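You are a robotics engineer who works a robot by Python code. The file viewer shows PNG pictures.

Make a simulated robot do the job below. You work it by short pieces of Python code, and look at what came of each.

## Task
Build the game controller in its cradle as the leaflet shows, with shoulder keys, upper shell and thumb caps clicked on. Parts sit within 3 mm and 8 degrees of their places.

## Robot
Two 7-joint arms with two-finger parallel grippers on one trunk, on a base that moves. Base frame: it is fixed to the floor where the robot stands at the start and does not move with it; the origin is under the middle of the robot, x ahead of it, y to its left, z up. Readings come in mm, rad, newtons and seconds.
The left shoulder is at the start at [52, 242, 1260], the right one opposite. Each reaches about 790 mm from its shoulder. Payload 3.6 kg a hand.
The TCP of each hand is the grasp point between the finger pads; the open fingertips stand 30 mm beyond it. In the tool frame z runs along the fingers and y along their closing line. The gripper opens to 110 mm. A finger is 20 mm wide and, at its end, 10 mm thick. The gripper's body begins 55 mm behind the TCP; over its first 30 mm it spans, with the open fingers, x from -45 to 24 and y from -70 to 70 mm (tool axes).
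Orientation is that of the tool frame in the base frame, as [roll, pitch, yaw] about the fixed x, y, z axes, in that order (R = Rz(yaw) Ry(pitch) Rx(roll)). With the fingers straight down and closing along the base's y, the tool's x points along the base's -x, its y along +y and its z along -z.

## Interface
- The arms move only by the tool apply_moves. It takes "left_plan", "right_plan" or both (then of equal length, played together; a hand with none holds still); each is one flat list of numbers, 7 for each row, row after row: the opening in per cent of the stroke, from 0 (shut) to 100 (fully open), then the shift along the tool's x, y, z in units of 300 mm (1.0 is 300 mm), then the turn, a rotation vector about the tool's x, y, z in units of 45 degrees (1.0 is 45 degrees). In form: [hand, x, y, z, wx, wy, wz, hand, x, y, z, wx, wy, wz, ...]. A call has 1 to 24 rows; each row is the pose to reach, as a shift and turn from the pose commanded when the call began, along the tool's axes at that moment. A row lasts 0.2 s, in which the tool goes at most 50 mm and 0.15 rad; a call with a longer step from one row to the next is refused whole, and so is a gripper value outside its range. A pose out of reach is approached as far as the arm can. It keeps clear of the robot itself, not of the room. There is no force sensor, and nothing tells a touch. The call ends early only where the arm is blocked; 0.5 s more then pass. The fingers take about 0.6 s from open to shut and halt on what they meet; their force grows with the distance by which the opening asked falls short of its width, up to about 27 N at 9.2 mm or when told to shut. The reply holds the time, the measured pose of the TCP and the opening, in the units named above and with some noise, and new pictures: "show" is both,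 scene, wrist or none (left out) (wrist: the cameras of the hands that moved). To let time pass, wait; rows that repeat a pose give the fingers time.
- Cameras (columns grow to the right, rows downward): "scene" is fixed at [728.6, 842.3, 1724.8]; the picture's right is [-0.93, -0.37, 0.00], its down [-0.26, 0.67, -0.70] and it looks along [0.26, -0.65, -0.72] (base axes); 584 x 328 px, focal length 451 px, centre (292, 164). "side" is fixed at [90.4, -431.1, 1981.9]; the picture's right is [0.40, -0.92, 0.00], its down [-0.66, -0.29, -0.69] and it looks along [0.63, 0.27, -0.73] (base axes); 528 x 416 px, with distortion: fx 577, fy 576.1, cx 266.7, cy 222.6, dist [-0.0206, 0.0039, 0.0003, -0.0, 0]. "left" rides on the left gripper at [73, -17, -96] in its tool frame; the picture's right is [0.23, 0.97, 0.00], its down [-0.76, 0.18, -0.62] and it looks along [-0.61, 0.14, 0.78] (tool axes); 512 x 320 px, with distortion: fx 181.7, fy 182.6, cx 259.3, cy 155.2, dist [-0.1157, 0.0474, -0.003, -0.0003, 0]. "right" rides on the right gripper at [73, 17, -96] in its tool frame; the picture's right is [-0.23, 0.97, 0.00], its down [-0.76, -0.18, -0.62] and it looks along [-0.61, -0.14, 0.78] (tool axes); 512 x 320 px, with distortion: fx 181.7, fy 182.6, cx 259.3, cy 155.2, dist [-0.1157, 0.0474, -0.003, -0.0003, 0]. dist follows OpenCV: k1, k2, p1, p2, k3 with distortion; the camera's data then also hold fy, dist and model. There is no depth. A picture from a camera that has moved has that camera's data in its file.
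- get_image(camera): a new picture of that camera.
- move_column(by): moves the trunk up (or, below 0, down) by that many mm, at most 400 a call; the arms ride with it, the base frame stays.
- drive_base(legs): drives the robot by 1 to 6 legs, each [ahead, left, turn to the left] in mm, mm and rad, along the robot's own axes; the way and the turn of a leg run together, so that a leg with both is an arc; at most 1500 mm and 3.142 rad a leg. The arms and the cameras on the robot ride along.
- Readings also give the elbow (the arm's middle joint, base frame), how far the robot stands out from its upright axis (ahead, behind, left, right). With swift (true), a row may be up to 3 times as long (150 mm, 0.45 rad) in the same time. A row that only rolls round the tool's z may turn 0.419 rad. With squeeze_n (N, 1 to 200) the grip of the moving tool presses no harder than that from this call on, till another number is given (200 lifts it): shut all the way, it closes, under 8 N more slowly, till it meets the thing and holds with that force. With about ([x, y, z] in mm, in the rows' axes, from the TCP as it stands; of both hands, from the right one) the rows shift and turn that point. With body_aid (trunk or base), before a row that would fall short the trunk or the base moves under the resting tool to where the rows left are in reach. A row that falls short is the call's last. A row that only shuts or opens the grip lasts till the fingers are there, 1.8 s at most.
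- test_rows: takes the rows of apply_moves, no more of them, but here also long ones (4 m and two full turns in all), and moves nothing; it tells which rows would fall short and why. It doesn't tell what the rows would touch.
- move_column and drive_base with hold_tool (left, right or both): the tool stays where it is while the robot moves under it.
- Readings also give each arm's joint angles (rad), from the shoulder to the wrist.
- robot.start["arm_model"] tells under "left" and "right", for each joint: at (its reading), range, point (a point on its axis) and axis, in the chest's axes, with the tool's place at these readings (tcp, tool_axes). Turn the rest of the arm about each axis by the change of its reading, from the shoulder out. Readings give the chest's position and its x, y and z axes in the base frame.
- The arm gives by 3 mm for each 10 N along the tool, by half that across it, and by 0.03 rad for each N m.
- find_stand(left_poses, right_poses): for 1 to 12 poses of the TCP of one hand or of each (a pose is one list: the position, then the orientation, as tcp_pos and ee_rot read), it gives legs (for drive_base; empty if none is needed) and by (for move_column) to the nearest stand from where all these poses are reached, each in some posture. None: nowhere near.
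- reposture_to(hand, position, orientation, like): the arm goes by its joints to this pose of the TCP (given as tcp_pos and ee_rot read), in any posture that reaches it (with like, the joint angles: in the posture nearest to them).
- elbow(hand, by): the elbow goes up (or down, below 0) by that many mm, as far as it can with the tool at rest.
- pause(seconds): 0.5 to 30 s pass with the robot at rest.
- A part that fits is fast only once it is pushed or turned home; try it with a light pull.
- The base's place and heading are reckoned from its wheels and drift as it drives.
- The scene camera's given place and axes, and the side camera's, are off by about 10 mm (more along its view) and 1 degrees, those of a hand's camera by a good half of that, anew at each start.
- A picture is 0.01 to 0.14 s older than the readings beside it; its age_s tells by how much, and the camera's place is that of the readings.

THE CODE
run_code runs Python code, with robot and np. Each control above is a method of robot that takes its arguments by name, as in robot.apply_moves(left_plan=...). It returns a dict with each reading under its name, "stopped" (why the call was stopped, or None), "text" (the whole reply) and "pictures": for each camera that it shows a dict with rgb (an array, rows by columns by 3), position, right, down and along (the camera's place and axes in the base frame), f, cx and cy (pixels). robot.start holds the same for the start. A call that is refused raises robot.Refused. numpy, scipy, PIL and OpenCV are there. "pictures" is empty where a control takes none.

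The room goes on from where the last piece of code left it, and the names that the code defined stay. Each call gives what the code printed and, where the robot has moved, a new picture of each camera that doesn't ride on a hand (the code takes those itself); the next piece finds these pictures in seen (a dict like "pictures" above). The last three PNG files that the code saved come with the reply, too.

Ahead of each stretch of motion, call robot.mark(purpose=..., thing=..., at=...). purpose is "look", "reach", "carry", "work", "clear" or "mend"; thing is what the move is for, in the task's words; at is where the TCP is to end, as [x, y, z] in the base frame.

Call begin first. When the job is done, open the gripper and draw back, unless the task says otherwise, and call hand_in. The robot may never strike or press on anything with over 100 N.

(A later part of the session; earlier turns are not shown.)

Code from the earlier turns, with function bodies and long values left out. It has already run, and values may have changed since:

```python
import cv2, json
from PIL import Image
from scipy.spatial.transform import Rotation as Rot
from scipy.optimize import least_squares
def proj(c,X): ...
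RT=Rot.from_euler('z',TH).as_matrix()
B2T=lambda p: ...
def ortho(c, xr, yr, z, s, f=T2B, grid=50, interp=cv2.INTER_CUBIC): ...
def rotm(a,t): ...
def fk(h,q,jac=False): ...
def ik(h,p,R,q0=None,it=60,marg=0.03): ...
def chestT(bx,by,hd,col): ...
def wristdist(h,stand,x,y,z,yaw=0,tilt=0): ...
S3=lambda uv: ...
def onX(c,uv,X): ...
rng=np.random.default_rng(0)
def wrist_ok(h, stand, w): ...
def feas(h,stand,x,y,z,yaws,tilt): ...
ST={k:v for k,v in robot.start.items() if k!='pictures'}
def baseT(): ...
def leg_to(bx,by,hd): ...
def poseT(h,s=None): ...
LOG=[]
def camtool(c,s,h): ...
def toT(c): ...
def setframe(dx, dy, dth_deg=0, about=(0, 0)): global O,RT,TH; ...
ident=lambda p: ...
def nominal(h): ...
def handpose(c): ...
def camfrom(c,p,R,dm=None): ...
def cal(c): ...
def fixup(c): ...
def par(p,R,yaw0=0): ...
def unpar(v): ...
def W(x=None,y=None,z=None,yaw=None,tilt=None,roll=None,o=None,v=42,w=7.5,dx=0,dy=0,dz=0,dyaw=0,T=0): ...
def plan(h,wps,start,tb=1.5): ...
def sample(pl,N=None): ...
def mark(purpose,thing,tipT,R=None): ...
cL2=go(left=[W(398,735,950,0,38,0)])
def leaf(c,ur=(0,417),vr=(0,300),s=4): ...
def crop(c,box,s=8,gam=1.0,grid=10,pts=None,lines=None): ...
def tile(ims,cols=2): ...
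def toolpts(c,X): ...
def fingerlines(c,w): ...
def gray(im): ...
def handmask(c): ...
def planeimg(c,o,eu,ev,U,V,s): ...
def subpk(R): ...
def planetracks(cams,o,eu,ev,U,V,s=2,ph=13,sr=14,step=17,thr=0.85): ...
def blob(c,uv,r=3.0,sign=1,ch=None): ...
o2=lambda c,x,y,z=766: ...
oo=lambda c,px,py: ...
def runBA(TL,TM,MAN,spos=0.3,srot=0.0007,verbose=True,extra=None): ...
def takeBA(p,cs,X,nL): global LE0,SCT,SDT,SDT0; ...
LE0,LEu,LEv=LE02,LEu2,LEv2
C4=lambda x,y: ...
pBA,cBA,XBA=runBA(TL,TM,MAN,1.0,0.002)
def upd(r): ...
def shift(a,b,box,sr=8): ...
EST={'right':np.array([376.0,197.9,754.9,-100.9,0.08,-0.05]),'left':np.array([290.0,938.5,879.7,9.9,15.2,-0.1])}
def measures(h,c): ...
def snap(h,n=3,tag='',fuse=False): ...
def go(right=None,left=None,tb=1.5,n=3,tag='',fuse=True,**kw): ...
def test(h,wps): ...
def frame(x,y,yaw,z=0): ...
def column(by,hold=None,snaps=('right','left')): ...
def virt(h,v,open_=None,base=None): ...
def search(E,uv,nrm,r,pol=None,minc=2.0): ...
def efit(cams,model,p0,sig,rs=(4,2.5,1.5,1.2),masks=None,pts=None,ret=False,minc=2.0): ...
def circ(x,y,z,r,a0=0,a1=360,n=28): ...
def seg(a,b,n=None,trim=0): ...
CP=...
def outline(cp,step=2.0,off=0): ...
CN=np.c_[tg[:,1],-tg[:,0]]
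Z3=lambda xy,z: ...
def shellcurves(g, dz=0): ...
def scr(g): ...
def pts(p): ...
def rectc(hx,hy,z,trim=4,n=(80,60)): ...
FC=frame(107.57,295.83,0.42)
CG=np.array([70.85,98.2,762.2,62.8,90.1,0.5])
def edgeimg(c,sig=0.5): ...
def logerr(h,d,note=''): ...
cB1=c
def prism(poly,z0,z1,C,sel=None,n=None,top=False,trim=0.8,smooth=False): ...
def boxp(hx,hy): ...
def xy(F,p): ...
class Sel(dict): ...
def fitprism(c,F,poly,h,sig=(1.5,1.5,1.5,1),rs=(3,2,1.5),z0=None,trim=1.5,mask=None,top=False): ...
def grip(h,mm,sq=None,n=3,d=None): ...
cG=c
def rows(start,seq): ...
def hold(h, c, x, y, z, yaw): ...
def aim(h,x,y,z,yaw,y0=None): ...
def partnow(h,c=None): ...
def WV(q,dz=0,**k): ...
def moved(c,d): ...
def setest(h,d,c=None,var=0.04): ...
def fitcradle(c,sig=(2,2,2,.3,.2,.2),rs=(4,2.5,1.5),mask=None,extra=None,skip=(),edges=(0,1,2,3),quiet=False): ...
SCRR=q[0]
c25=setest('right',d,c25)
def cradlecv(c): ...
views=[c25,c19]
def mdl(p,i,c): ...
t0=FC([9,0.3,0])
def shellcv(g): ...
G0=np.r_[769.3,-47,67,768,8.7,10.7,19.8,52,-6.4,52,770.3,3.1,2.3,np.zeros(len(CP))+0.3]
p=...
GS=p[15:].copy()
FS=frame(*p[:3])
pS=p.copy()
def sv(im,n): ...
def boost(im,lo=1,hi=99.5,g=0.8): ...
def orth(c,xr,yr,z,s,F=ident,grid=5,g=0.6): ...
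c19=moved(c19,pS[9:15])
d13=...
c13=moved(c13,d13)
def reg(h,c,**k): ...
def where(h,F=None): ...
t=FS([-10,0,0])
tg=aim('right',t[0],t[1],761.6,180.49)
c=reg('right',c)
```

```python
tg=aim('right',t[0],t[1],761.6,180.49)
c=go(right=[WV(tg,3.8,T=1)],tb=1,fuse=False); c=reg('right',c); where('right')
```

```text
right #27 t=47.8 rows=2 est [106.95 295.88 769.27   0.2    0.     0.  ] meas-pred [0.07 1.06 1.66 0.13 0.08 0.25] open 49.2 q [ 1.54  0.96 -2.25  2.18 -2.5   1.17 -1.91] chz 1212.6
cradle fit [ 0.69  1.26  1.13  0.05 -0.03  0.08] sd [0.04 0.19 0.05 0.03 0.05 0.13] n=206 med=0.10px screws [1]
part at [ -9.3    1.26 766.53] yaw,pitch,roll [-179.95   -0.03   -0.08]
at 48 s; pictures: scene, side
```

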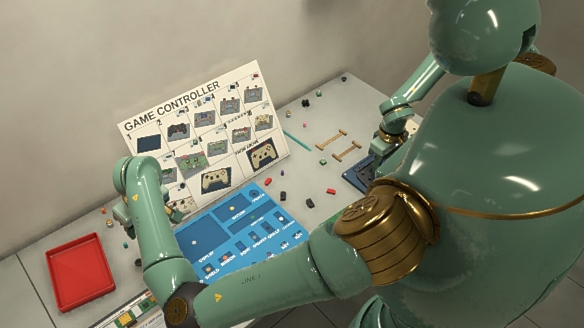

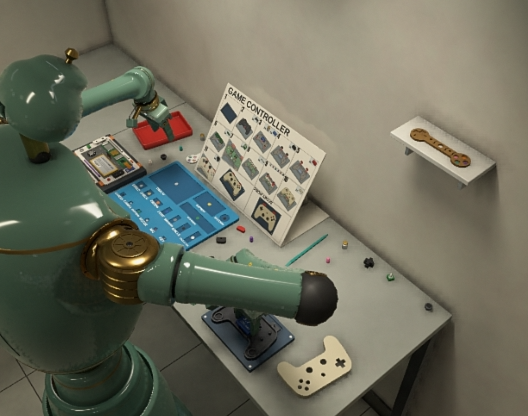

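```python
def settle(h,s=0.6,n=3):
    upd(robot.pause(seconds=s)); c=snap(h,n); print('#%d t=%.1f meas-pred'%(c['id'],ST['clock']),np.round(c['dev'],2)); return c
c=settle('right'); c=reg('right',c); where('right')
```

```text
#28 t=48.4 meas-pred [-0.44 -0.35  0.54  0.12  0.18  0.14]
cradle fit [ 0.17 -0.25  0.    0.04  0.    0.07] sd [0.04 0.17 0.05 0.03 0.04 0.12] n=205 med=0.09px screws [1]
part at [ -9.13   1.01 766.54] yaw,pitch,roll [-179.91   -0.03   -0.15]
at 48 s; pictures: scene, side
```

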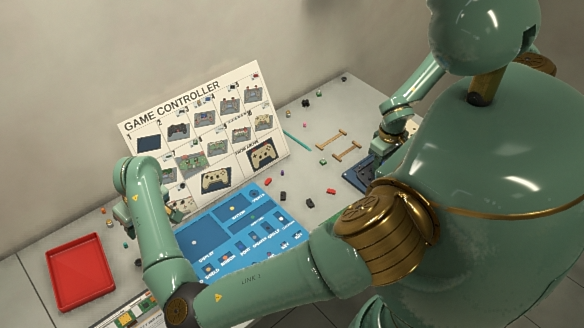

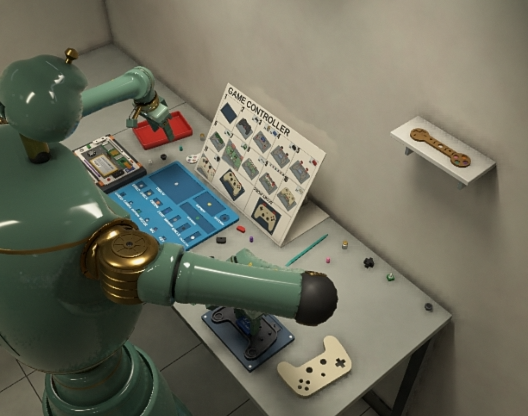

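```python
EST['right']=tg+[0,0,3.8,0,0,0]
c=go(right=[WV(tg,6.8,T=1),W(T=1.5)],tb=1,fuse=False); c=reg('right',c); where('right'); print(shift(c25,c,(235,112,290,148)))
```

```text
right #29 t=49.4 rows=4 est [106.95 295.88 772.27   0.2    0.     0.  ] meas-pred [ 0.3  -1.16 -0.75  0.11  0.05  0.11] open 49.2 q [ 1.55  0.96 -2.25  2.18 -2.5   1.18 -1.92] chz 1212.5
cradle fit [ 0.97  0.05 -0.83  0.04 -0.21  0.06] sd [0.04 0.16 0.04 0.03 0.05 0.11] n=205 med=0.10px screws [1]
part at [ -9.04   0.04 767.57] yaw,pitch,roll [-179.96   -0.21   -0.06]
(array([ 0.01, -0.01], dtype=float32), 0.9936435222625732)
at 49 s; pictures: scene, side
```

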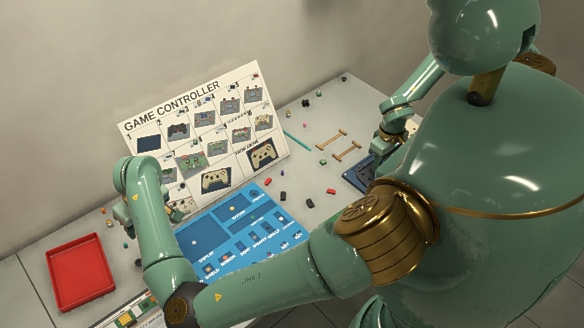

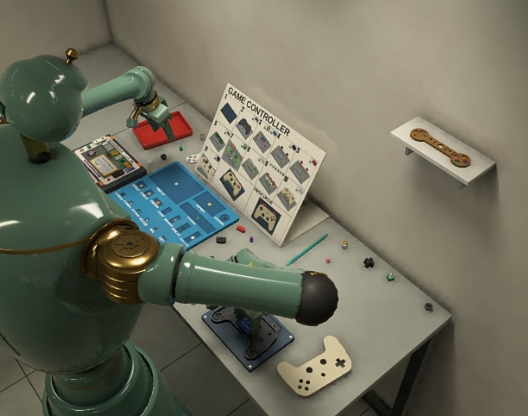

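```python
tg=aim('right',t[0],t[1],762.2,180.49)
c=go(right=[WV(tg,5.3,T=1),W(T=0.7),WV(tg,0.5,v=2.5),W(T=1)],tb=1,fuse=False); e0=EST['right'].copy(); c=reg('right',c); where('right'); print(shift(c25,c,(235,112,290,148)))
sv(crop(c,(170,60,350,190),6,0.6),'a.png')
```

```text
right #30 t=50.7 rows=6 est [106.95 295.88 766.57   0.2    0.     0.  ] meas-pred [-2.07 -1.12  3.79  0.16  0.5  -0.27] open 49.3 q [ 1.54  0.96 -2.25  2.18 -2.53  1.18 -1.9 ] chz 1212.6
cradle fit [-1.05 -0.39  3.4   0.04  0.37 -0.19] sd [0.04 0.17 0.04 0.03 0.04 0.12] n=207 med=0.09px screws [1]
part at [-11.03  -0.39 766.1 ] yaw,pitch,roll [-179.95    0.37    0.19]
(array([0.04, 0.11], dtype=float32), 0.9905751347541809)
at 51 s; pictures: scene, side, a.png
```

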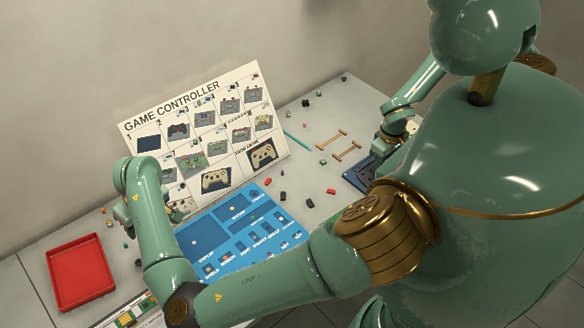

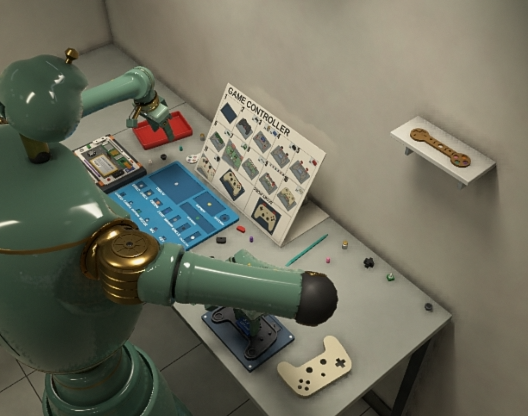

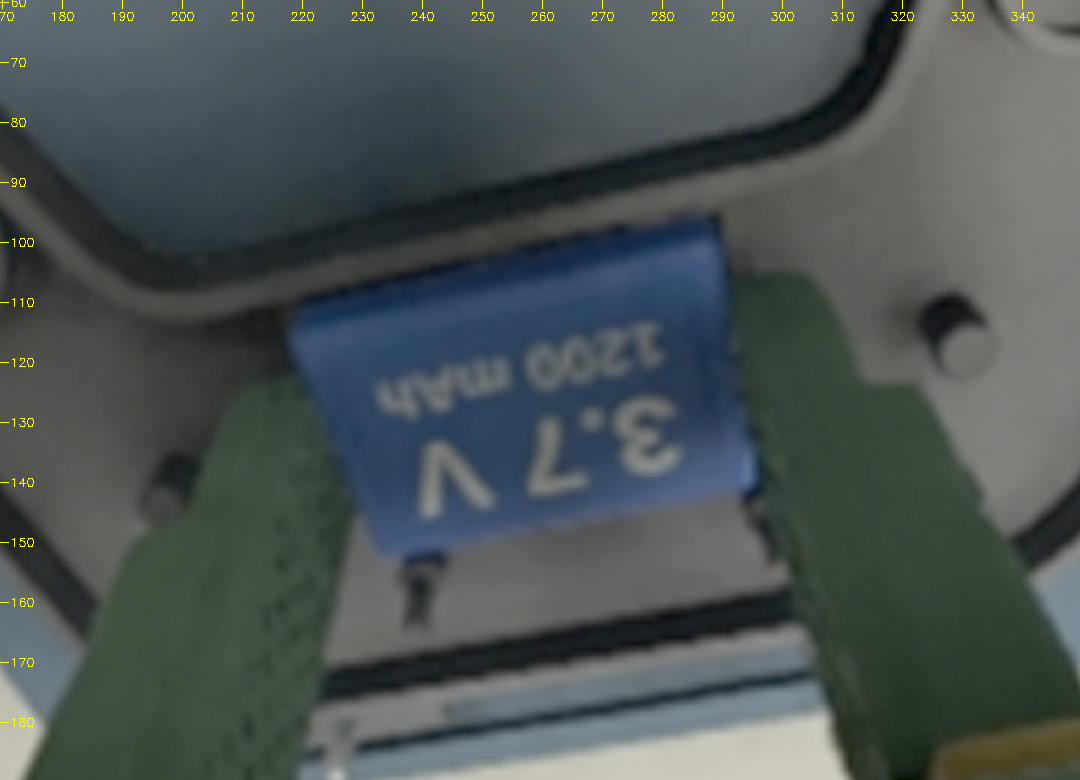

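```python
EST['right']=e0.copy()
def peek(h,c,F=None):
    d=fitcradle(c,quiet=True); c2=moved(c,d); p,e=partnow(h,c2); F=F or FS; print('   err',d,'part at',F.inv(p),'ypr',e-[F.a[2],0,0]); return d
c=go(right=[WV(tg,5.3,v=4)],tb=1,fuse=False); d=peek('right',c)
c=settle('right',0.7); d=peek('right',c)
```

```text
right #31 t=51.9 rows=3 est [106.95 295.88 771.37   0.2    0.     0.  ] meas-pred [-0.82 -1.57  0.68  0.08  0.65  0.29] open 49.2 q [ 1.54  0.97 -2.25  2.19 -2.52  1.18 -1.9 ] chz 1212.5
   err [-0.38 -0.97 -0.29  0.04  0.49  0.15] part at [-10.35  -0.96 767.2 ] ypr [-179.96    0.49   -0.15]
#32 t=52.6 meas-pred [-0.89 -1.53  0.67  0.09  0.65  0.29]
   err [-0.48 -0.84 -0.38  0.04  0.49  0.09] part at [-10.45  -0.83 767.12] ypr [-179.95    0.49   -0.08]
at 53 s; pictures: scene, side
```

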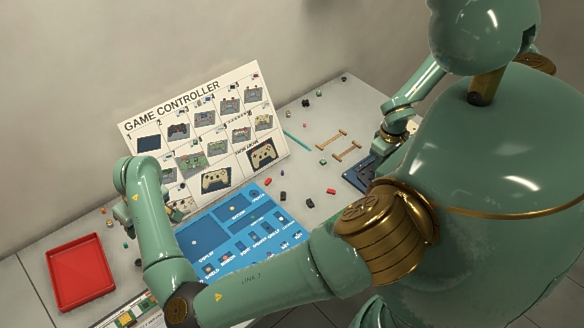

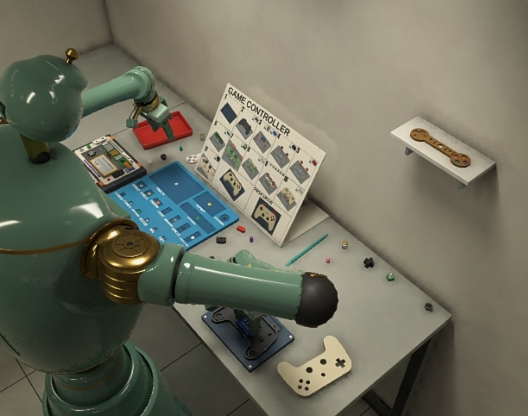

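```python
def chest(s): return B2T(s['chest position']),RT.T@np.array(s['chest axes']).T
def fkT(h,s):
    pc,Rc=chest(s); p,R,J,_=fk(h,s[h+'_joint angles'],True); J=np.r_[Rc@J[:3],Rc@J[3:]/200]; return Rc@p+pc,Rc@R,J
A={}
for i in(25,26,27,28,29,30,31,32):
    c=cal(LOG[i]); c=moved(c,fitcradle(c,quiet=True)); A[i]=par(c['p'],c['R']); p,R,J=fkT('right',LOG[i]['st'])
    print(i,A[i],'fk-act',par(p,R)-A[i],(np.array(LOG[i]['st']['right_joint angles'])*1000).round().astype(int))
np.set_printoptions(precision=2); Jp=np.linalg.pinv(J*np.array([1,1,1,200,200,200])[:,None])
print('mrad per mm x,y,z'); print(Jp[:,:3].T*1000); print('null',np.linalg.svd(J)[2][-1]); print(J[:3].round()); print(J[3:])
```

```text
25 [104.72 295.16 775.11  -0.15   0.02  -0.28] fk-act [-0.34 -0.73  2.44  0.07  0.26  0.07] [ 1553   969 -2251  2201 -2515  1194 -1901]
26 [107.62 297.09 770.53   0.23  -0.25   0.01] fk-act [-0.63 -0.81  2.14  0.21  0.26  0.14] [ 1541   958 -2246  2176 -2499  1173 -1915]
27 [107.65 297.09 770.41   0.25  -0.03   0.11] fk-act [ 0.4  -1.16  2.36  0.09  0.31  0.17] [ 1541   962 -2246  2176 -2503  1169 -1913]
28 [107.82 296.86 770.41   0.29  -0.03   0.17] fk-act [-0.29 -0.9   2.28  0.1   0.21  0.11] [ 1541   962 -2246  2176 -2501  1169 -1915]
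29 [107.93 295.91 771.44   0.24  -0.21   0.08] fk-act [ 0.21 -0.77  2.47  0.02  0.26  0.04] [ 1546   963 -2246  2178 -2496  1175 -1918]
30 [105.9  295.54 769.96   0.25   0.37  -0.22] fk-act [ 0.03 -0.67  2.38  0.11  0.27 -0.01] [ 1538   960 -2250  2185 -2527  1183 -1899]
31 [106.58 294.91 771.07   0.24   0.49   0.15] fk-act [-0.39 -0.58  2.34  0.07  0.2   0.06] [ 1541   970 -2250  2190 -2525  1176 -1902]
32 [106.47 295.04 770.99   0.25   0.49   0.09] fk-act [-0.05 -1.01  2.33  0.02  0.23  0.09] [ 1541   970 -2250  2189 -2525  1176 -1902]
mrad per mm x,y,z
[[ 0.86 -0.81  0.84 -2.96  3.64 -1.16 -2.68]
 [-0.82 -3.26  1.19 -0.17 -0.35  1.36  2.49]
 [ 2.75  1.37 -0.02  2.63  1.24  2.02 -1.23]]
null [ 0.49 -0.23 -0.62  0.    0.14 -0.38  0.39]
[[ 404.   22.  307. -315. -160.  -53.    0.]
 [  50. -307.  245.  230.    1. -156.    0.]
 [ 247.    2.  195.  124.   -2.   -1.    0.]]
[[ 0.12 -0.15  0.65  0.58  0.01 -0.81  0.01]
 [-0.99 -0.02 -0.75  0.43  0.84  0.28  0.  ]
 [ 0.   -0.99 -0.09  0.69 -0.54 -0.51 -1.  ]]
at 53 s; pictures: none, as the robot has not moved
```

```python
KD=[]  # (hand, cumulative command, measured pose, joints, note)
def nudge(h,dx=0,dy=0,dz=0,dyaw=0,T=1,hold_=1.5,n=3,**kw):
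    return go(**{h:[W(dx=dx,dy=dy,dz=dz,dyaw=dyaw,T=T),W(T=hold_)]},tb=0.5,fuse=False,n=n,**kw)
c=nudge('right',0.45,0.83,-0.3); d=peek('right',c)
```

```text
right #33 t=53.3 rows=3 est [107.4  296.71 771.07   0.2    0.     0.  ] meas-pred [-0.65 -0.67  0.21  0.11  0.66  0.23] open 49.2 q [ 1.54  0.97 -2.25  2.18 -2.52  1.18 -1.9 ] chz 1212.5
   err [ 0.19 -0.75 -0.52  0.05  0.5   0.09] part at [ -9.33   0.08 766.68] ypr [-179.95    0.5    -0.09]
at 53 s; pictures: scene, side
```

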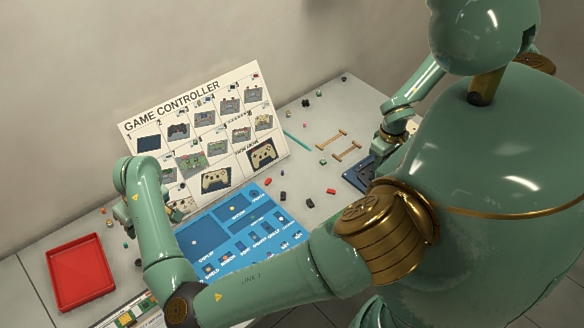

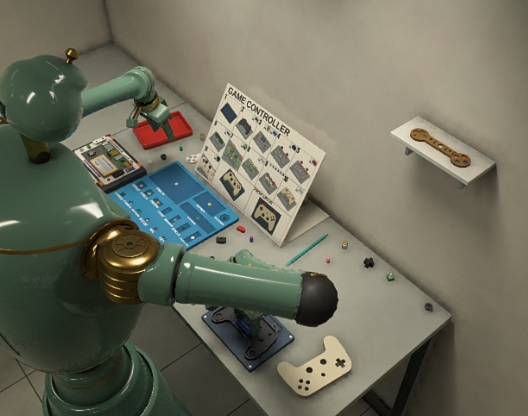

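```python
c=go(right=[W(dx=-0.45,dz=-0.4,T=1),W(dz=-2.4,T=1.5),W(T=1.5)],tb=0.5,fuse=False); d=peek('right',c)
```

```text
right #34 t=54.4 rows=5 est [106.95 296.71 768.27   0.2    0.     0.  ] meas-pred [-0.56 -0.37  2.86  0.09  1.    0.33] open 49.2 q [ 1.53  0.97 -2.25  2.19 -2.54  1.17 -1.89] chz 1212.6
   err [-0.02 -0.08  1.82  0.02  0.83  0.24] part at [ -9.96   0.76 766.22] ypr [-179.98    0.83   -0.24]
at 54 s; pictures: scene, side
```

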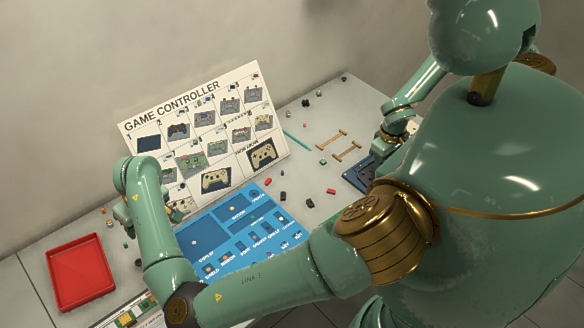

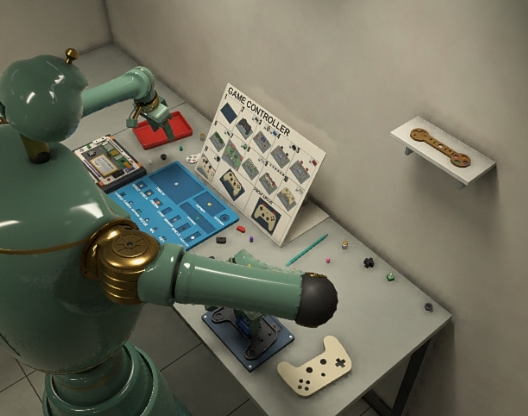

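```python
def fitboth(c,F0=None,extra=None,quiet=False,rs=(2,1.5,1.2),shell=None):
    F0=F0 or FS; d=fitcradle(c,quiet=True); c1=moved(c,d); cc=cradlecv(c1); m=handmask(c1)
    S=FC(scr(CG)); cc+=[(circ(*S[k],SCRR),0) for k in range(4)]; sc_=shellcv(GS) if shell is None else shell
    q=efit([c1],lambda q,i,c:(moved(c,q[:6]),cc+[(frame(*q[6:9])(x),s) for x,s in sc_]),np.r_[np.zeros(6),F0.a[:3]],[.5,.5,.5,.1,.1,.1,1,1,.5],rs=rs)
    if not quiet: print('err',d+q[:6],'shell in cradle',FC.inv([q[6],q[7],0])[:2],round(q[8]-FC.a[2],2),'sd',efit.sd[6:],efit.info)
    return d+q[:6],frame(*q[6:9])
for i in(25,26,29,30,32,33,34):
    c=cal(LOG[i]); d,F=fitboth(c); p_,e_=partnow('right',moved(c,d)); print(i,'   battery in shell',F.inv(p_),e_-[F.a[2],0,0],shift(c25,c,(235,112,290,148))[0])
bl=[proj(moved(c,d),F(Z3(np.r_[boxp(17.75,25.7),boxp(17.75,25.7)[:1]]+[-10,0],765.7)))]
sv(crop(c,(190,80,320,175),9,0.5,lines=bl),'a.png')
```

```text
err [-0.03  0.09 -0.02  0.01  0.04 -0.06] shell in cradle [9.14 0.39] 0.08 sd [0.04 0.05 0.03] n=719 med=0.15px
25    battery in shell [-12.25  -0.68 771.22] [-180.35    0.07    0.33] [0.01 0.  ]
err [-0.02 -0.03 -0.    0.01  0.05  0.02] shell in cradle [9.14 0.5 ] 0.05 sd [0.04 0.05 0.03] n=716 med=0.15px
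26    battery in shell [ -9.36   1.02 766.66] [-179.93   -0.21   -0.03] [ 0.01 -0.  ]
err [-0.02  0.   -0.02  0.01  0.05  0.  ] shell in cradle [9.15 0.51] 0.04 sd [0.04 0.05 0.03] n=728 med=0.16px
29    battery in shell [ -9.06  -0.11 767.55] [-179.92   -0.17   -0.07] [ 0.01 -0.01]
err [-0.02  0.11 -0.03  0.01  0.04 -0.08] shell in cradle [9.13 0.53] 0.04 sd [0.04 0.05 0.03] n=723 med=0.16px
30    battery in shell [-11.03  -0.46 766.07] [-179.92    0.41    0.26] [0.04 0.11]
err [-0.51 -0.83 -0.39  0.06  0.54  0.09] shell in cradle [ 8.69 -0.31] -0.01 sd [0.04 0.05 0.03] n=726 med=0.16px
32    battery in shell [-10.02  -0.17 767.11] [-179.86    0.54   -0.08] [0.04 0.17]
err [ 0.16 -0.75 -0.53  0.07  0.54  0.09] shell in cradle [ 8.69 -0.32] -0.04 sd [0.04 0.05 0.03] n=713 med=0.16px
33    battery in shell [ -8.89   0.74 766.67] [-179.83    0.54   -0.09] [0.04 0.16]
err [-0.04 -0.15  1.83  0.03  0.88  0.29] shell in cradle [ 8.61 -0.1 ] -0.05 sd [0.04 0.05 0.03] n=711 med=0.16px
34    battery in shell [ -9.44   1.13 766.23] [-179.86    0.88   -0.29] [0.02 0.18]
at 54 s; pictures: a.png
```

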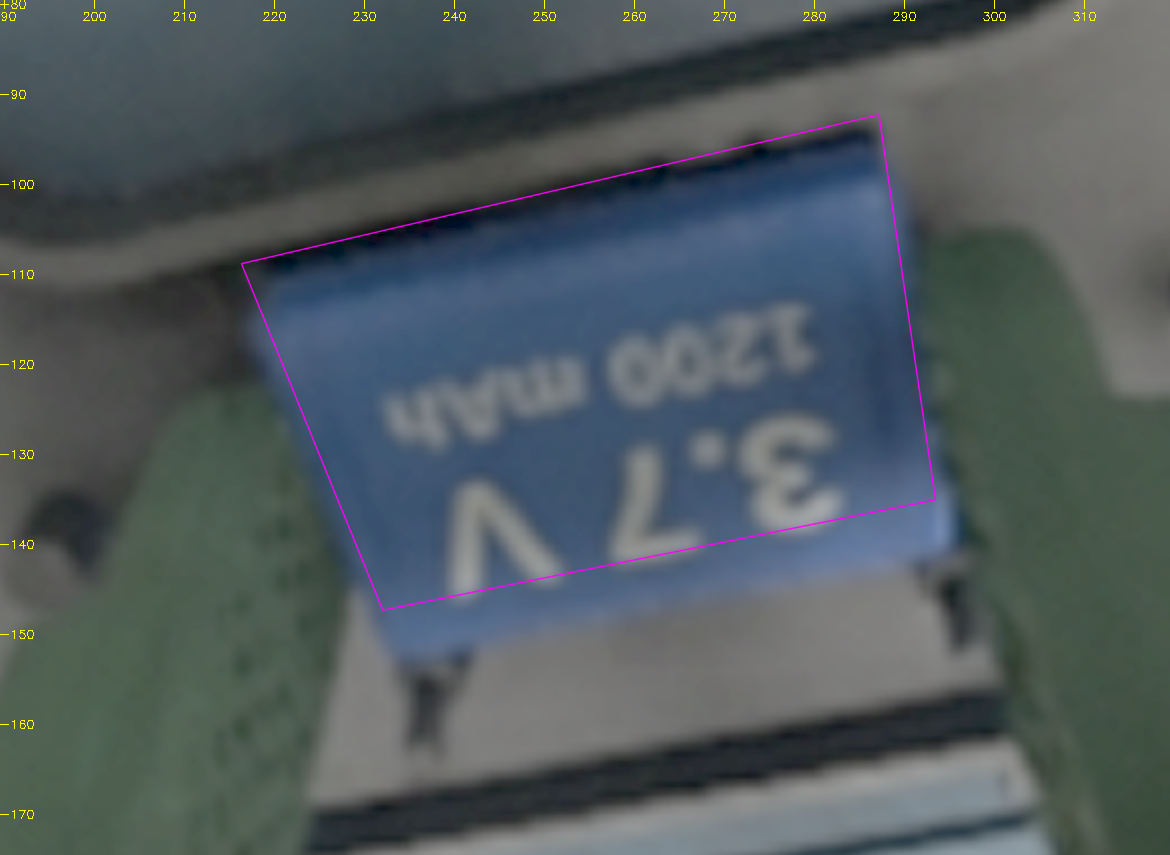

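```python
def rel(h,c,**k):
    global FS
    d,FS=fitboth(c,**k); p_,e_=partnow(h,moved(c,d)); q=FS.inv(p_); print('   part in shell',q,'ypr',e_-[FS.a[2],0,0]); return d,q
c=go(right=[W(z=770.7,T=1),W(106.85,296.0,770.9,T=1),W(T=1.5)],tb=0.5,fuse=False); d,q=rel('right',c)
```

```text
right #35 t=55.4 rows=4 est [106.85 296.   770.9    0.2    0.     0.  ] meas-pred [-1.15 -0.19  0.68  0.17  0.66  0.15] open 49.2 q [ 1.54  0.97 -2.25  2.19 -2.53  1.18 -1.9 ] chz 1212.5
err [-1.05 -0.22 -0.12  0.04  0.53  0.1 ] shell in cradle [ 8.55 -0.06] -0.08 sd [0.04 0.05 0.03] n=719 med=0.16px
   part in shell [-10.52   0.3  766.91] ypr [-179.81    0.53   -0.1 ]
at 55 s; pictures: scene, side
```

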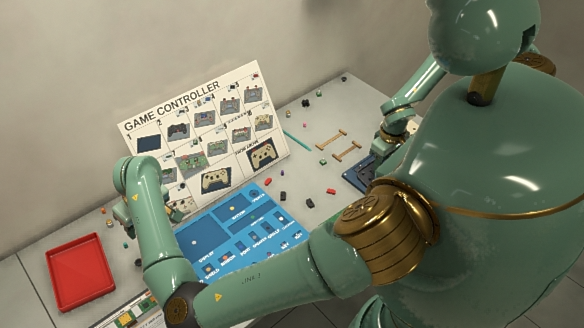

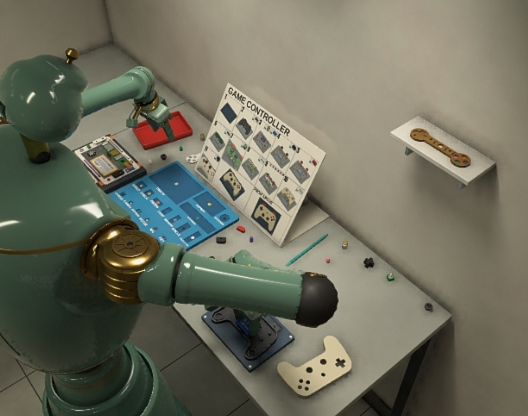

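```python
c=go(right=[W(dx=0.2,dy=-0.4,dz=-0.3,T=1),W(dz=-2.7,T=2),W(T=1.5)],tb=0.5,fuse=False); d,q=rel('right',c)
```

```text
right #36 t=56.9 rows=5 est [107.05 295.6  767.9    0.2    0.     0.  ] meas-pred [-1.83 -1.09  1.21  0.19  0.65  0.23] open 49.2 q [ 1.53  0.96 -2.25  2.18 -2.53  1.17 -1.9 ] chz 1212.5
err [-1.69  0.16 -0.13  0.08  0.54  0.12] shell in cradle [ 8.53 -0.03] -0.05 sd [0.04 0.05 0.03] n=714 med=0.16px
   part in shell [-10.95   0.27 763.91] ypr [-179.8     0.54   -0.11]
at 57 s; pictures: scene, side
```

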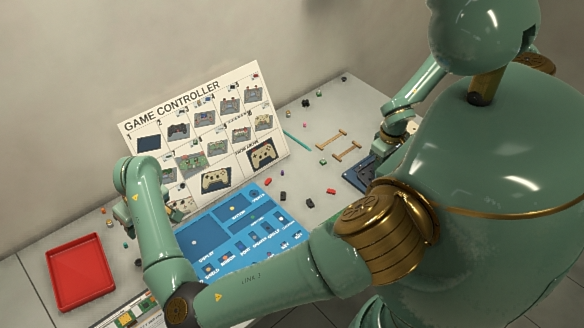

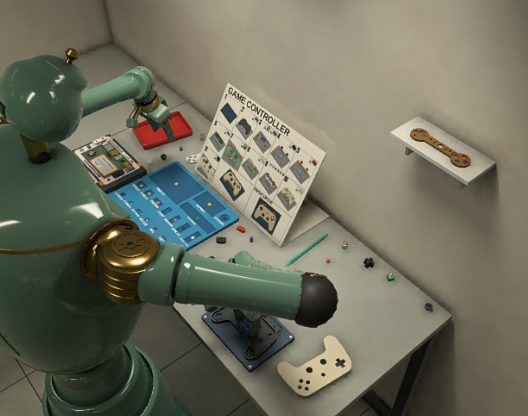

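```python
c=go(right=[W(dx=0.3,dz=-1.6,T=1),W(T=1)],tb=0.5,fuse=False,n=1); d,q=rel('right',c)
EST['right']=EST['right']+np.r_[-1.2,0,0,0.05,0.4,0.1]
mark('clear','battery',[106,296,810])
c=go(right=[W(o=58,T=1.5),W(z=812,v=25)],tb=1); d,FS=fitboth(c); c=setest('right',d,c); cS2=c
sv(crop(c,(130,20,400,190),5,0.6),'a.png')
```

```text
right #37 t=57.6 rows=3 est [107.35 295.6  766.3    0.2    0.     0.  ] meas-pred [-1.76 -1.23  1.09  0.09  0.69  0.36] open 49.2 q [ 1.52  0.97 -2.25  2.18 -2.53  1.17 -1.9 ] chz 1212.6
err [-1.26  0.17  0.25  0.02  0.54  0.25] shell in cradle [ 8.55 -0.02] -0.1 sd [0.04 0.05 0.03] n=723 med=0.16px
   part in shell [-10.23   0.26 762.68] ypr [-179.81    0.54   -0.25]
right #38 t=59.7 rows=5 est [106.26 295.5  811.96   0.28   0.34   0.08] meas-pred [ 0.64 -0.59 -0.21  0.06 -0.17 -0.05] open 58.4 q [ 1.65  1.02 -2.24  2.28 -2.45  1.26 -1.97] chz 1212.5
err [ 1.17 -0.13  0.15 -0.04 -0.34 -0.16] shell in cradle [ 8.57 -0.07] -0.08 sd [0.05 0.06 0.04] n=708 med=0.17px
at 60 s; pictures: scene, side, a.png
```

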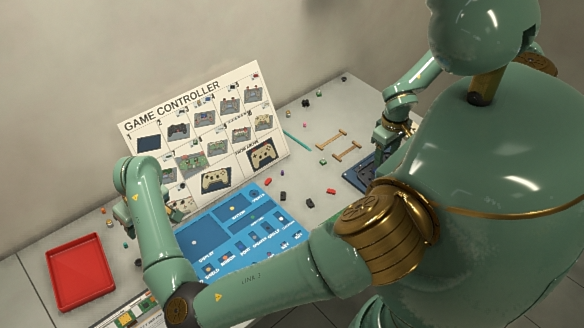

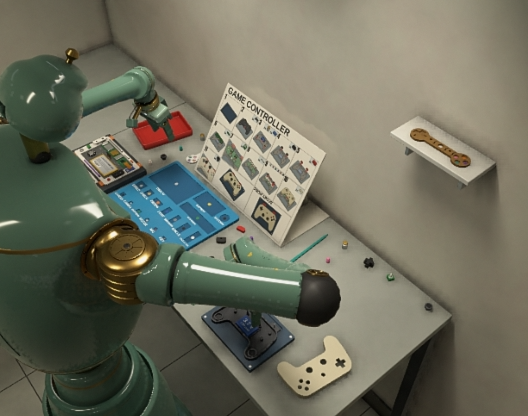

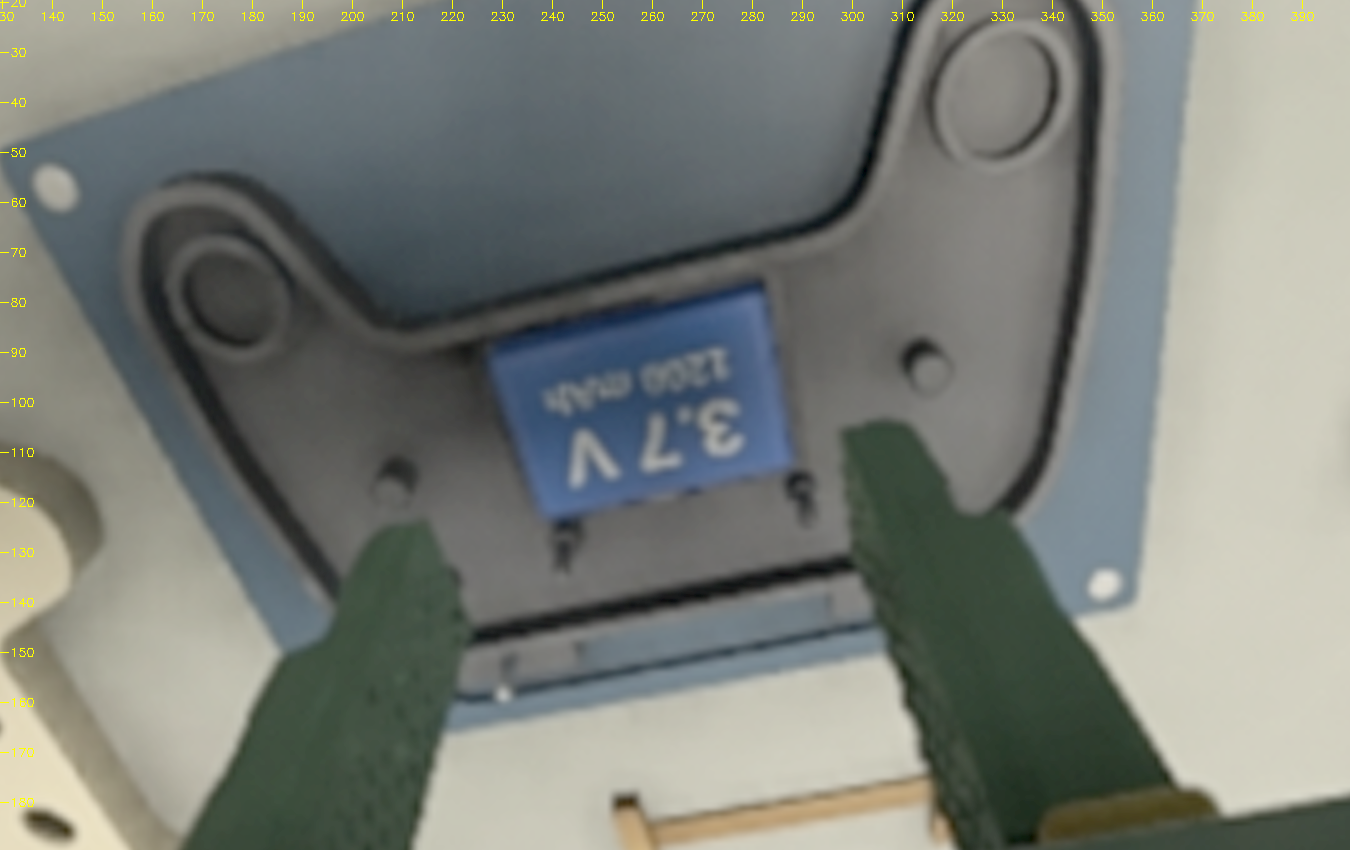

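```python
q=efit([cS2],lambda q,i,c:(c,[(FS(Z3(x[:,:2]+q[:2],q[2])),0) for x in rectc(16.6,24.6,0,3,(24,16))[0:2]+rectc(16.6,24.6,0,3,(24,16))[3:]]),[-10.3,0,769.7],[.3,1,2],rs=(2,1.5)); print('battery top',q,efit.sd,efit.info)
AC={}
for i in (15,16,17,18,19,25,26,28,29,30,32,33,34,35,36,37,38):
    c=cal(LOG[i]); d=fitcradle(c,quiet=True,sig=(3,3,3,.3,.3,.3),edges=(0,2) if i in(17,18) else (0,1,2,3)); AC[i]=LOG[i]['par']+d if 'par' in LOG[i] else None; c=moved(c,d); AC[i]=par(c['p'],c['R'],LOG[i]['par'][3])
def fkpar(i,h='right'): p,R,J=fkT(h,LOG[i]['st']); return par(p,R,LOG[i]['par'][3])
for i in AC: print(i,AC[i],fkpar(i)-AC[i])
for i in(20,21,23,24): print(i,fkpar(i),LOG[i]['pred']+LOG[i]['dev'])
```

```text
battery top [-10.2   -0.09 770.77] [0.18 0.08 0.35] n=56 med=0.15px
15 [ 186.31  272.59  821.55 -269.7     0.45    0.1 ] [-1.17  7.19  2.24  0.37 -0.38 -0.24]
16 [ 115.66  295.35  770.15 -269.87    0.11    0.03] [-0.37  0.11  2.5   0.13  0.12 -0.05]
17 [ 119.25  295.91  763.89 -269.83    0.15    0.  ] [ 0.45  0.4   2.66  0.06  0.12 -0.16]
18 [ 118.5   295.91  763.78 -269.45    0.07    0.  ] [-0.86  0.29  2.16 -0.01  0.05 -0.16]
19 [ 117.03  297.09  799.6  -269.47   -0.09    0.01] [-0.48 -0.41  1.78 -0.04 -0.05  0.05]
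25 [104.72 295.15 775.12  -0.15   0.02  -0.27] [-0.34 -0.72  2.43  0.07  0.26  0.06]
26 [107.62 297.07 770.53   0.23  -0.26   0.02] [-0.63 -0.79  2.14  0.21  0.26  0.13]
28 [107.82 296.84 770.41   0.29  -0.03   0.18] [-0.29 -0.88  2.28  0.1   0.21  0.1 ]
29 [107.93 295.88 771.44   0.24  -0.22   0.09] [ 0.21 -0.75  2.47  0.02  0.26  0.03]
30 [105.9  295.53 769.96   0.25   0.37  -0.21] [ 0.03 -0.66  2.37  0.11  0.27 -0.02]
32 [106.47 295.01 770.99   0.25   0.49   0.11] [-0.05 -0.98  2.33  0.02  0.22  0.06]
33 [107.59 295.93 770.55   0.25   0.5    0.11] [-0.31 -1.52  2.16 -0.01  0.23  0.01]
34 [106.93 296.56 770.1    0.22   0.83   0.29] [-0.15 -1.02  2.49  0.05  0.25  0.13]
35 [105.82 295.76 770.79   0.23   0.48   0.11] [ 0.27 -1.03  2.28  0.01  0.28  0.06]
36 [105.38 295.69 767.79   0.27   0.49   0.17] [ 0.21 -1.13  2.21 -0.    0.25 -0.02]
37 [106.12 295.75 766.57   0.2    0.49   0.26] [-0.56 -1.93  2.02  0.02  0.17 -0.01]
38 [107.51 295.51 812.08   0.23  -0.07  -0.15] [ 0.32 -1.71  2.06 -0.    0.35  0.12]
20 [ 239.51  464.8   797.13 -189.7    -0.01   -0.01] [ 239.71  465.    796.28 -189.76    0.01   -0.13]
21 [ 241.95  466.9   753.61 -190.21   -0.18    0.32] [ 242.11  467.44  751.73 -190.19   -0.13    0.43]
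23 [ 240.18  466.71  755.19 -189.8    -0.25    0.06] [ 240.68  467.68  754.63 -189.69   -0.24    0.05]
24 [ 241.46  466.39  755.57 -190.     -0.25    0.23] [ 240.94  466.52  754.71 -189.91   -0.23    0.26]
at 60 s; pictures: none, as the robot has not moved
```

```python
AC[15]=np.array([185.76,279.75,821.56,-269.38,0.06,-0.01])
AC[20]=np.array([240.13,464.86,795.58,-189.75,0,-0.07]); AC[21]=np.array([241.7,467.07,751.75,-190.22,-0.15,0.38]); AC[23]=np.array([240.95,467.28,754.66,-189.74,-0.24,0.05]); AC[24]=np.array([241.01,467.39,754.16,-189.97,-0.24,0.24])
z6=lambda *a: np.r_[a,np.zeros(6-len(a))]
tg25=np.array([106.21,295.53,775.47,0.13,0,0]); E24=np.array([241.15,467.13,753.96,-189.93,0,0])
SEQ=[(16,[np.array([117.4,295.6,790,-269.63,0,0])-[185.81,280.13,821.93,-269.36,0.06,-0.01],z6(0,0,-19)],1),
(17,[z6(1.72,0.55,-1,0.25,-0.07,-0.03),z6(0,0,-6.68)],0),(18,[z6(-1.3,0,-0.8,0.15)],0),(19,[z6(0,0,37.01)],1),
(20,[z6(123.02,168.98,-5.89,79.5,0.05,-0.03)],1),(21,[z6(1.07,2.21,-20.58,-0.18,-0.01,0.1),z6(0,0,-21.2)],1),(23,[z6(-0.5,0,1.85,0.24)],1),(24,[z6(0.2,-0.15,-0.7,-0.2)],1),
(25,[tg25+[0,0,35,0,0,0]-E24,z6(0,0,-35)],1),(26,[z6(2.24,0.73,-2.14,0.35,-0.03,0.27),z6(0,0,-3.2)],0),(28,[z6(-0.67,-1.21,-1.26,-0.03,0.25,-0.01)],0),(29,[z6(0,0,3)],1),
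(30,[z6(-0.97,-0.05,-0.07,-0.04,0.21,-0.06),z6(0,0,-4.8)],0),(32,[z6(0,0,4.8)],1),(33,[z6(0.45,0.83,-0.3)],1),(34,[z6(-0.45,0,-0.4),z6(0,0,-2.4)],0),
(35,[z6(0,0,2.43),z6(-0.1,-0.71,0.2)],1),(36,[z6(0.2,-0.4,-0.3),z6(0,0,-2.7)],1),(37,[z6(0.3,0,-1.6)],1),(38,[z6(0,0,45.7)],1)]
def Bmat(v):
    # twist (TCP shift, world rotation) per unit change of (tip xyz, yaw, tilt, roll)
    p,R=unpar(v); B=np.zeros((6,6))
    for k in range(6):
        w=v.copy(); w[k]+=1e-3; p2,R2=unpar(w); B[:,k]=np.r_[p2-p,Rot.from_matrix(R2@R.T).as_rotvec()]/1e-3
    return B
K=np.array([185.81,280.13,821.93,-269.36,0.06,-0.01]); DATA=[]; prev=15; ep=AC[15]-K
for i,path,free in SEQ:
    K=K+np.sum(path,0); e=AC[i]-K; J=fkT('right',LOG[i]['st'])[2]
    dq=np.array(LOG[i]['st']['right_joint angles'])-LOG[prev]['st']['right_joint angles']
    DATA.append(dict(i=i,e0=ep,e=e,path=path,free=free,J=J,B=Bmat(AC[i]),dq=dq,B0=Bmat(AC[prev]))); ep=e; prev=i
    print(i,free,e,np.sign(np.linalg.pinv(J*np.array([1,1,1,200,200,200])[:,None])@(np.array([1,1,1,200,200,200])*(DATA[-1]['B']@path[-1]))).astype(int),(dq*1000).round())
```

```text
16 1 [-1.74 -0.25 -0.85 -0.24  0.11  0.03] [-1 -1 -1 -1 -1 -1  1] [-185.   -4.  -56.  120. -188.  -88.  216.]
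17 0 [ 0.13 -0.24  0.57 -0.45  0.22  0.03] [-1 -1 -1 -1 -1 -1  1] [ -7. -14.   2. -28.   0. -14.  -5.]
18 0 [ 0.68 -0.24  1.26 -0.22  0.14  0.03] [-1  1 -1  1 -1 -1  1] [-2.  0. -4.  4. -7.  2.  0.]
19 1 [-0.79  0.94  0.07 -0.24 -0.02  0.04] [ 1  1  1  1  1  1 -1] [ 94.  42. -10.  96.  42.  84.  -3.]
20 1 [-0.71 -0.27  1.94 -0.02  0.02 -0.01] [ 1 -1 -1 -1  1 -1 -1] [  346.  -637.  -208.  -644.   267.   -54. -1363.]
21 1 [-0.21 -0.27 -0.11 -0.31 -0.12  0.34] [-1 -1 -1 -1 -1 -1 -1] [ -80.  -50.  -10. -122.  -25.  -79.   -4.]
23 1 [-0.46 -0.06  0.95 -0.07 -0.21  0.01] [ 1  1 -1  1  1  1 -1] [ 1.  8.  0. 17. -3. -1.  2.]
24 1 [-0.6   0.2   1.15 -0.1  -0.21  0.2 ] [-1 -1  1 -1 -1 -1  1] [ 2. -3.  0. -7.  2.  3. -2.]
25 1 [-1.95 -0.44  0.6  -0.34  0.05 -0.31] [-1 -1 -1 -1 -1 -1  1] [  307.   564.  -569.   735.  -105.  -300. -2915.]
26 0 [-1.29  0.75  1.35 -0.31 -0.2  -0.29] [-1 -1  1 -1 -1 -1  1] [-12. -11.   5. -25.  16. -21. -14.]
28 0 [-0.42  1.73  2.49 -0.22 -0.22 -0.12] [-1  1 -1  1 -1 -1  1] [ 0.  4.  0.  0. -2. -4.  0.]
29 1 [-0.31  0.77  0.52 -0.27 -0.41 -0.21] [ 1  1 -1  1  1  1 -1] [ 5.  1.  0.  2.  5.  6. -3.]
30 0 [-1.37  0.47  3.91 -0.22 -0.03 -0.45] [-1 -1  1 -1 -1 -1  1] [ -8.  -3.  -4.   7. -31.   8.  19.]
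32 1 [-0.8  -0.05  0.14 -0.22  0.09 -0.13] [ 1  1 -1  1  1  1 -1] [ 3. 10.  0.  4.  2. -7. -3.]
33 1 [-0.13  0.04  0.   -0.22  0.1  -0.13] [-1 -1  1 -1  1  1  1] [-2. -3.  2. -4.  1.  0.  0.]
34 0 [-0.34  0.67  2.35 -0.25  0.43  0.05] [-1 -1  1 -1 -1 -1  1] [ -5.   2.   2.   4. -12.  -3.   8.]
35 1 [-1.35  0.58  0.41 -0.24  0.08 -0.13] [ 1  1 -1  1  1 -1 -1] [ 4.  0. -2.  1.  7.  5. -5.]
36 1 [-1.99  0.91  0.41 -0.2   0.09 -0.07] [-1 -1  1 -1 -1 -1  1] [-9. -4.  0. -7. -5. -5.  4.]
37 1 [-1.55  0.97  0.79 -0.27  0.09  0.02] [-1 -1  1 -1 -1 -1  1] [-4.  2.  0. -5.  2. -7. -2.]
38 1 [-0.16  0.73  0.6  -0.24 -0.47 -0.39] [ 1  1  1  1  1  1 -1] [128.  54.  10. 101.  82.  98. -73.]
at 60 s; pictures: none, as the robot has not moved
```

```python
WS=np.array([1,1,1,200,200,200.])
def lasso(H,g,f,x):
    for it in range(400):
        m=0
        for j in range(7):
            r=-(g[j]+H[j]@x-H[j,j]*x[j]); n=np.sign(r)*max(abs(r)-f[j],0)/H[j,j]; m=max(m,abs(n-x[j])); x[j]=n
        if m<1e-7: break
    return x
from scipy.optimize import lsq_linear
def fstep(L,Hi,eps,f):
    # dual: torque t in [-f,f] closest (in H^-1 norm) to H eps ; new eps = H^-1 t
    t=lsq_linear(L,np.linalg.solve(L.T,eps) if 0 else np.linalg.solve(L.T,eps),bounds=(-f,f),method='bvls').x
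    return Hi@t
def simul(D,th,mode,e0=None):
    J=D['J']; Jp=np.linalg.pinv(J*WS[:,None])*WS; nv=np.linalg.svd(J)[2][-1]; off=th[-6:]
    f=np.exp(th[:7])
    if mode=='A': H=np.diag([1,1,1,1,1,1,1.])*1e3
    else: H=J.T@np.diag(np.r_[6.7,6.7,np.exp(th[7]),[np.exp(th[8])*1e3]*3])@J/1e3+np.exp(th[9])*np.outer(nv,nv)+np.exp(th[10])*np.eye(7)
    Hi=np.linalg.inv(H); L=np.linalg.cholesky(Hi).T
    eps=Jp@(D['B']@((D['e0'] if e0 is None else e0)-off))
    for dx in D['path']:
        dq=Jp@(D['B']@dx); s=np.abs(dq).max(); n=int(np.clip(s/0.003,1,5))
        if s>0.1: dq*=0.1/s
        for k in range(n): eps=fstep(L,Hi,eps-dq/n,f)
    return np.linalg.solve(D['B'],J@eps)+off
SG=np.array([.25,.3,.25,.08,.08,.1]); FD=[D for D in DATA if D['free']]
e_all=np.array([D['e'] for D in FD]); print('baseline',np.sqrt(((e_all-e_all.mean(0))**2).mean(0)),np.sqrt(((e_all-np.array([D['e0'] for D in FD]))**2).mean(0)))
for mode in 'AB':
    best=None
    for tr in range(4):
        th0=np.r_[np.log([1,1,1,1,1,1,1.] if mode=='A' else [1.5,1.5,1,1,.3,.3,.15])+rng.normal(0,.5,7)*(tr>0),np.log([3.3,60,20,5]),e_all.mean(0)]
        fun=lambda th: np.r_[np.concatenate([(simul(D,th,mode)-D['e'])/SG for D in FD]),(th[:11]-th0[:11])/2.5]
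        so=least_squares(fun,th0,diff_step=None,max_nfev=25,loss='soft_l1')
        if best is None or so.cost<best.cost: best=so
    R_=np.array([simul(D,best.x,mode)-D['e'] for D in FD]); print(mode,best.cost,np.exp(best.x[:11]),best.x[11:],'rms',np.sqrt((R_**2).mean(0)))
```

```text
baseline [0.65 0.5  0.63 0.09 0.19 0.18] [0.91 0.58 1.53 0.15 0.21 0.25]
A 79.85331196007238 [ 0.1   1.54  0.06  0.98  1.75  0.04  0.93  3.3  60.   20.    5.  ] [-1.14  0.3   0.5  -0.24 -0.02 -0.05] rms [0.54 0.47 0.67 0.09 0.21 0.18]
B 81.10033103829014 [  0.07   0.93   0.29   0.48   0.31   0.19   0.07  32.08 381.63   5.71   5.58] [-0.95  0.21  0.54 -0.22  0.   -0.03] rms [0.64 0.43 0.64 0.09 0.18 0.2 ]
at 60 s; pictures: none, as the robot has not moved
```

```python
def around(c,X,r=22,s=10,gam=0.8,**k):
    u=proj(c,X)[0]; return crop(c,(u[0]-r,u[1]-r,u[0]+r,u[1]+r),s,gam,**k)
c8=cBA[8]; c15=cal(LOG[15]); c2=cBA[2]
sv(tile([around(c8,[452,972,760],16,13),around(c15,[483,333,760],16,13),around(c2,[483,333,760],16,13),around(cL2,LE0+LEu*207+LEv*258,16,13),
 around(c8,[366,972,757],16,13),around(c8,[300,970,757],16,13),around(c8,[252,977,757],16,13),around(cB1,[295,517,757],16,13)],4),'a.png')
```

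```text
at 60 s; pictures: a.png
```

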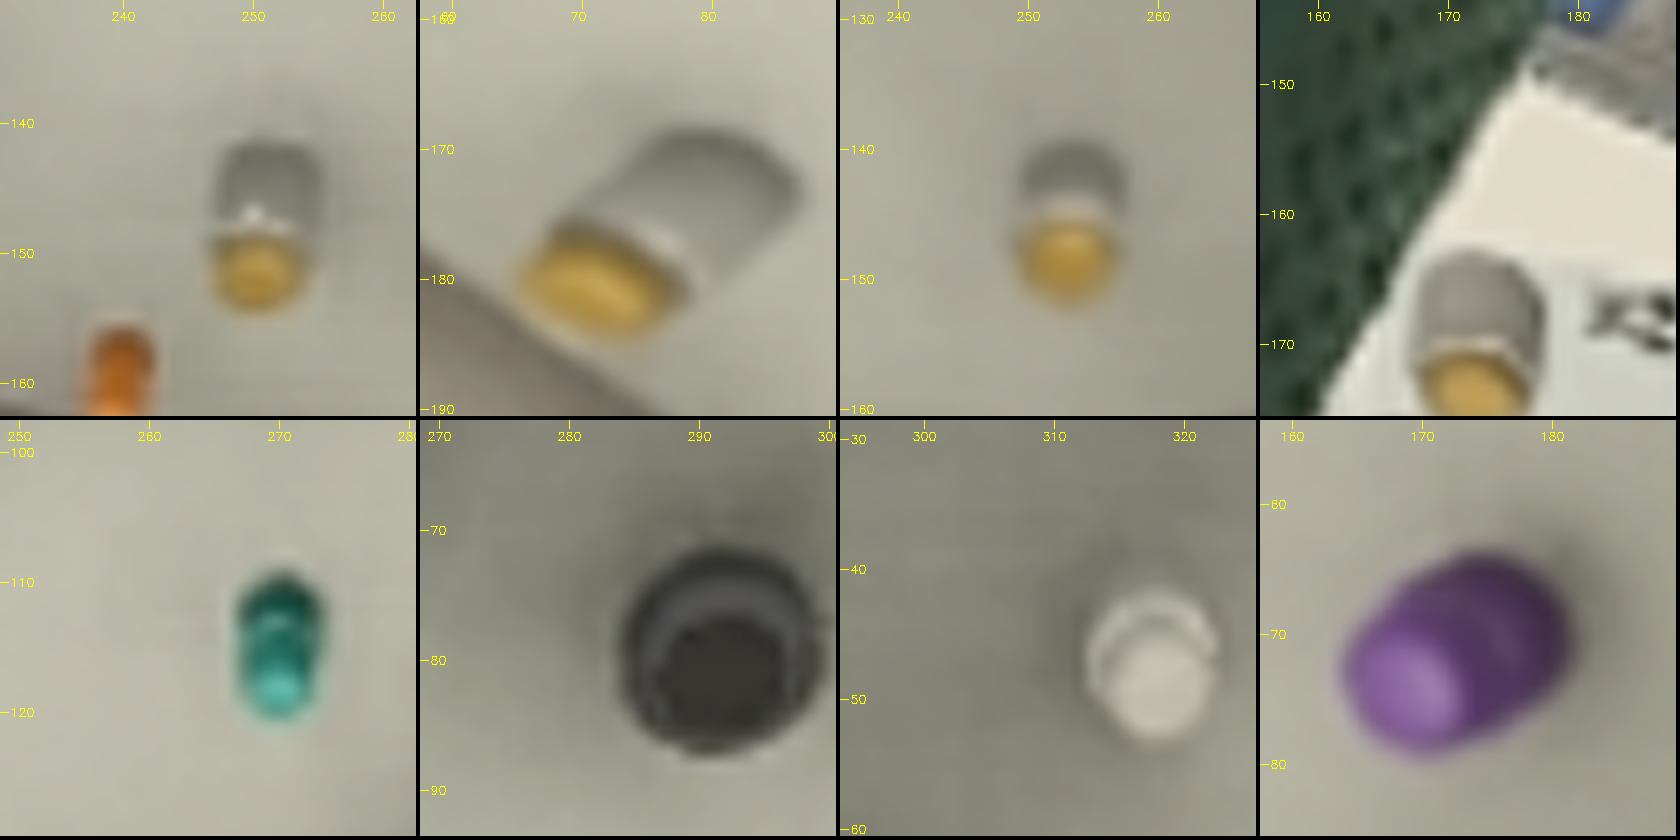

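```python
mark('reach','motor (right)',[483,331,762,-15,10,0])
c=go(right=[W(466,335,900,-15,10,0,o=34)],n=1)
cs=column(-100,'left'); c=cs['right']; cM1=c
sv(tile([crop(c,(130,0,400,190),4,0.8),around(c,[483,333,760],22,14)]),'a.png')
```

```text
right #39 t=62.5 rows=11 est [466.77 334.01 903.37 -14.96  10.17   0.22] meas-pred [ 1.11 -1.43  4.85  0.05  0.22  0.3 ] open 33.6 q [ 1.67  0.35 -1.94  0.75 -1.82  1.38 -2.74] chz 1212.5
right #40 [465.05 334.85 803.13 -14.97  10.25   0.29] meas-pred [-2.24  1.09 -0.27 -0.    0.12  0.1 ] open 33.6
left #41 [290.11 936.78 880.19   9.85  15.34  -0.15] meas-pred [ 0.25 -0.15  0.73 -0.02  0.08 -0.02] open 60.0
t 64.7 chest [-155.96  521.17 1113.6 ] base [-235.9  511.     7.1]
at 65 s; pictures: scene, side, a.png
```

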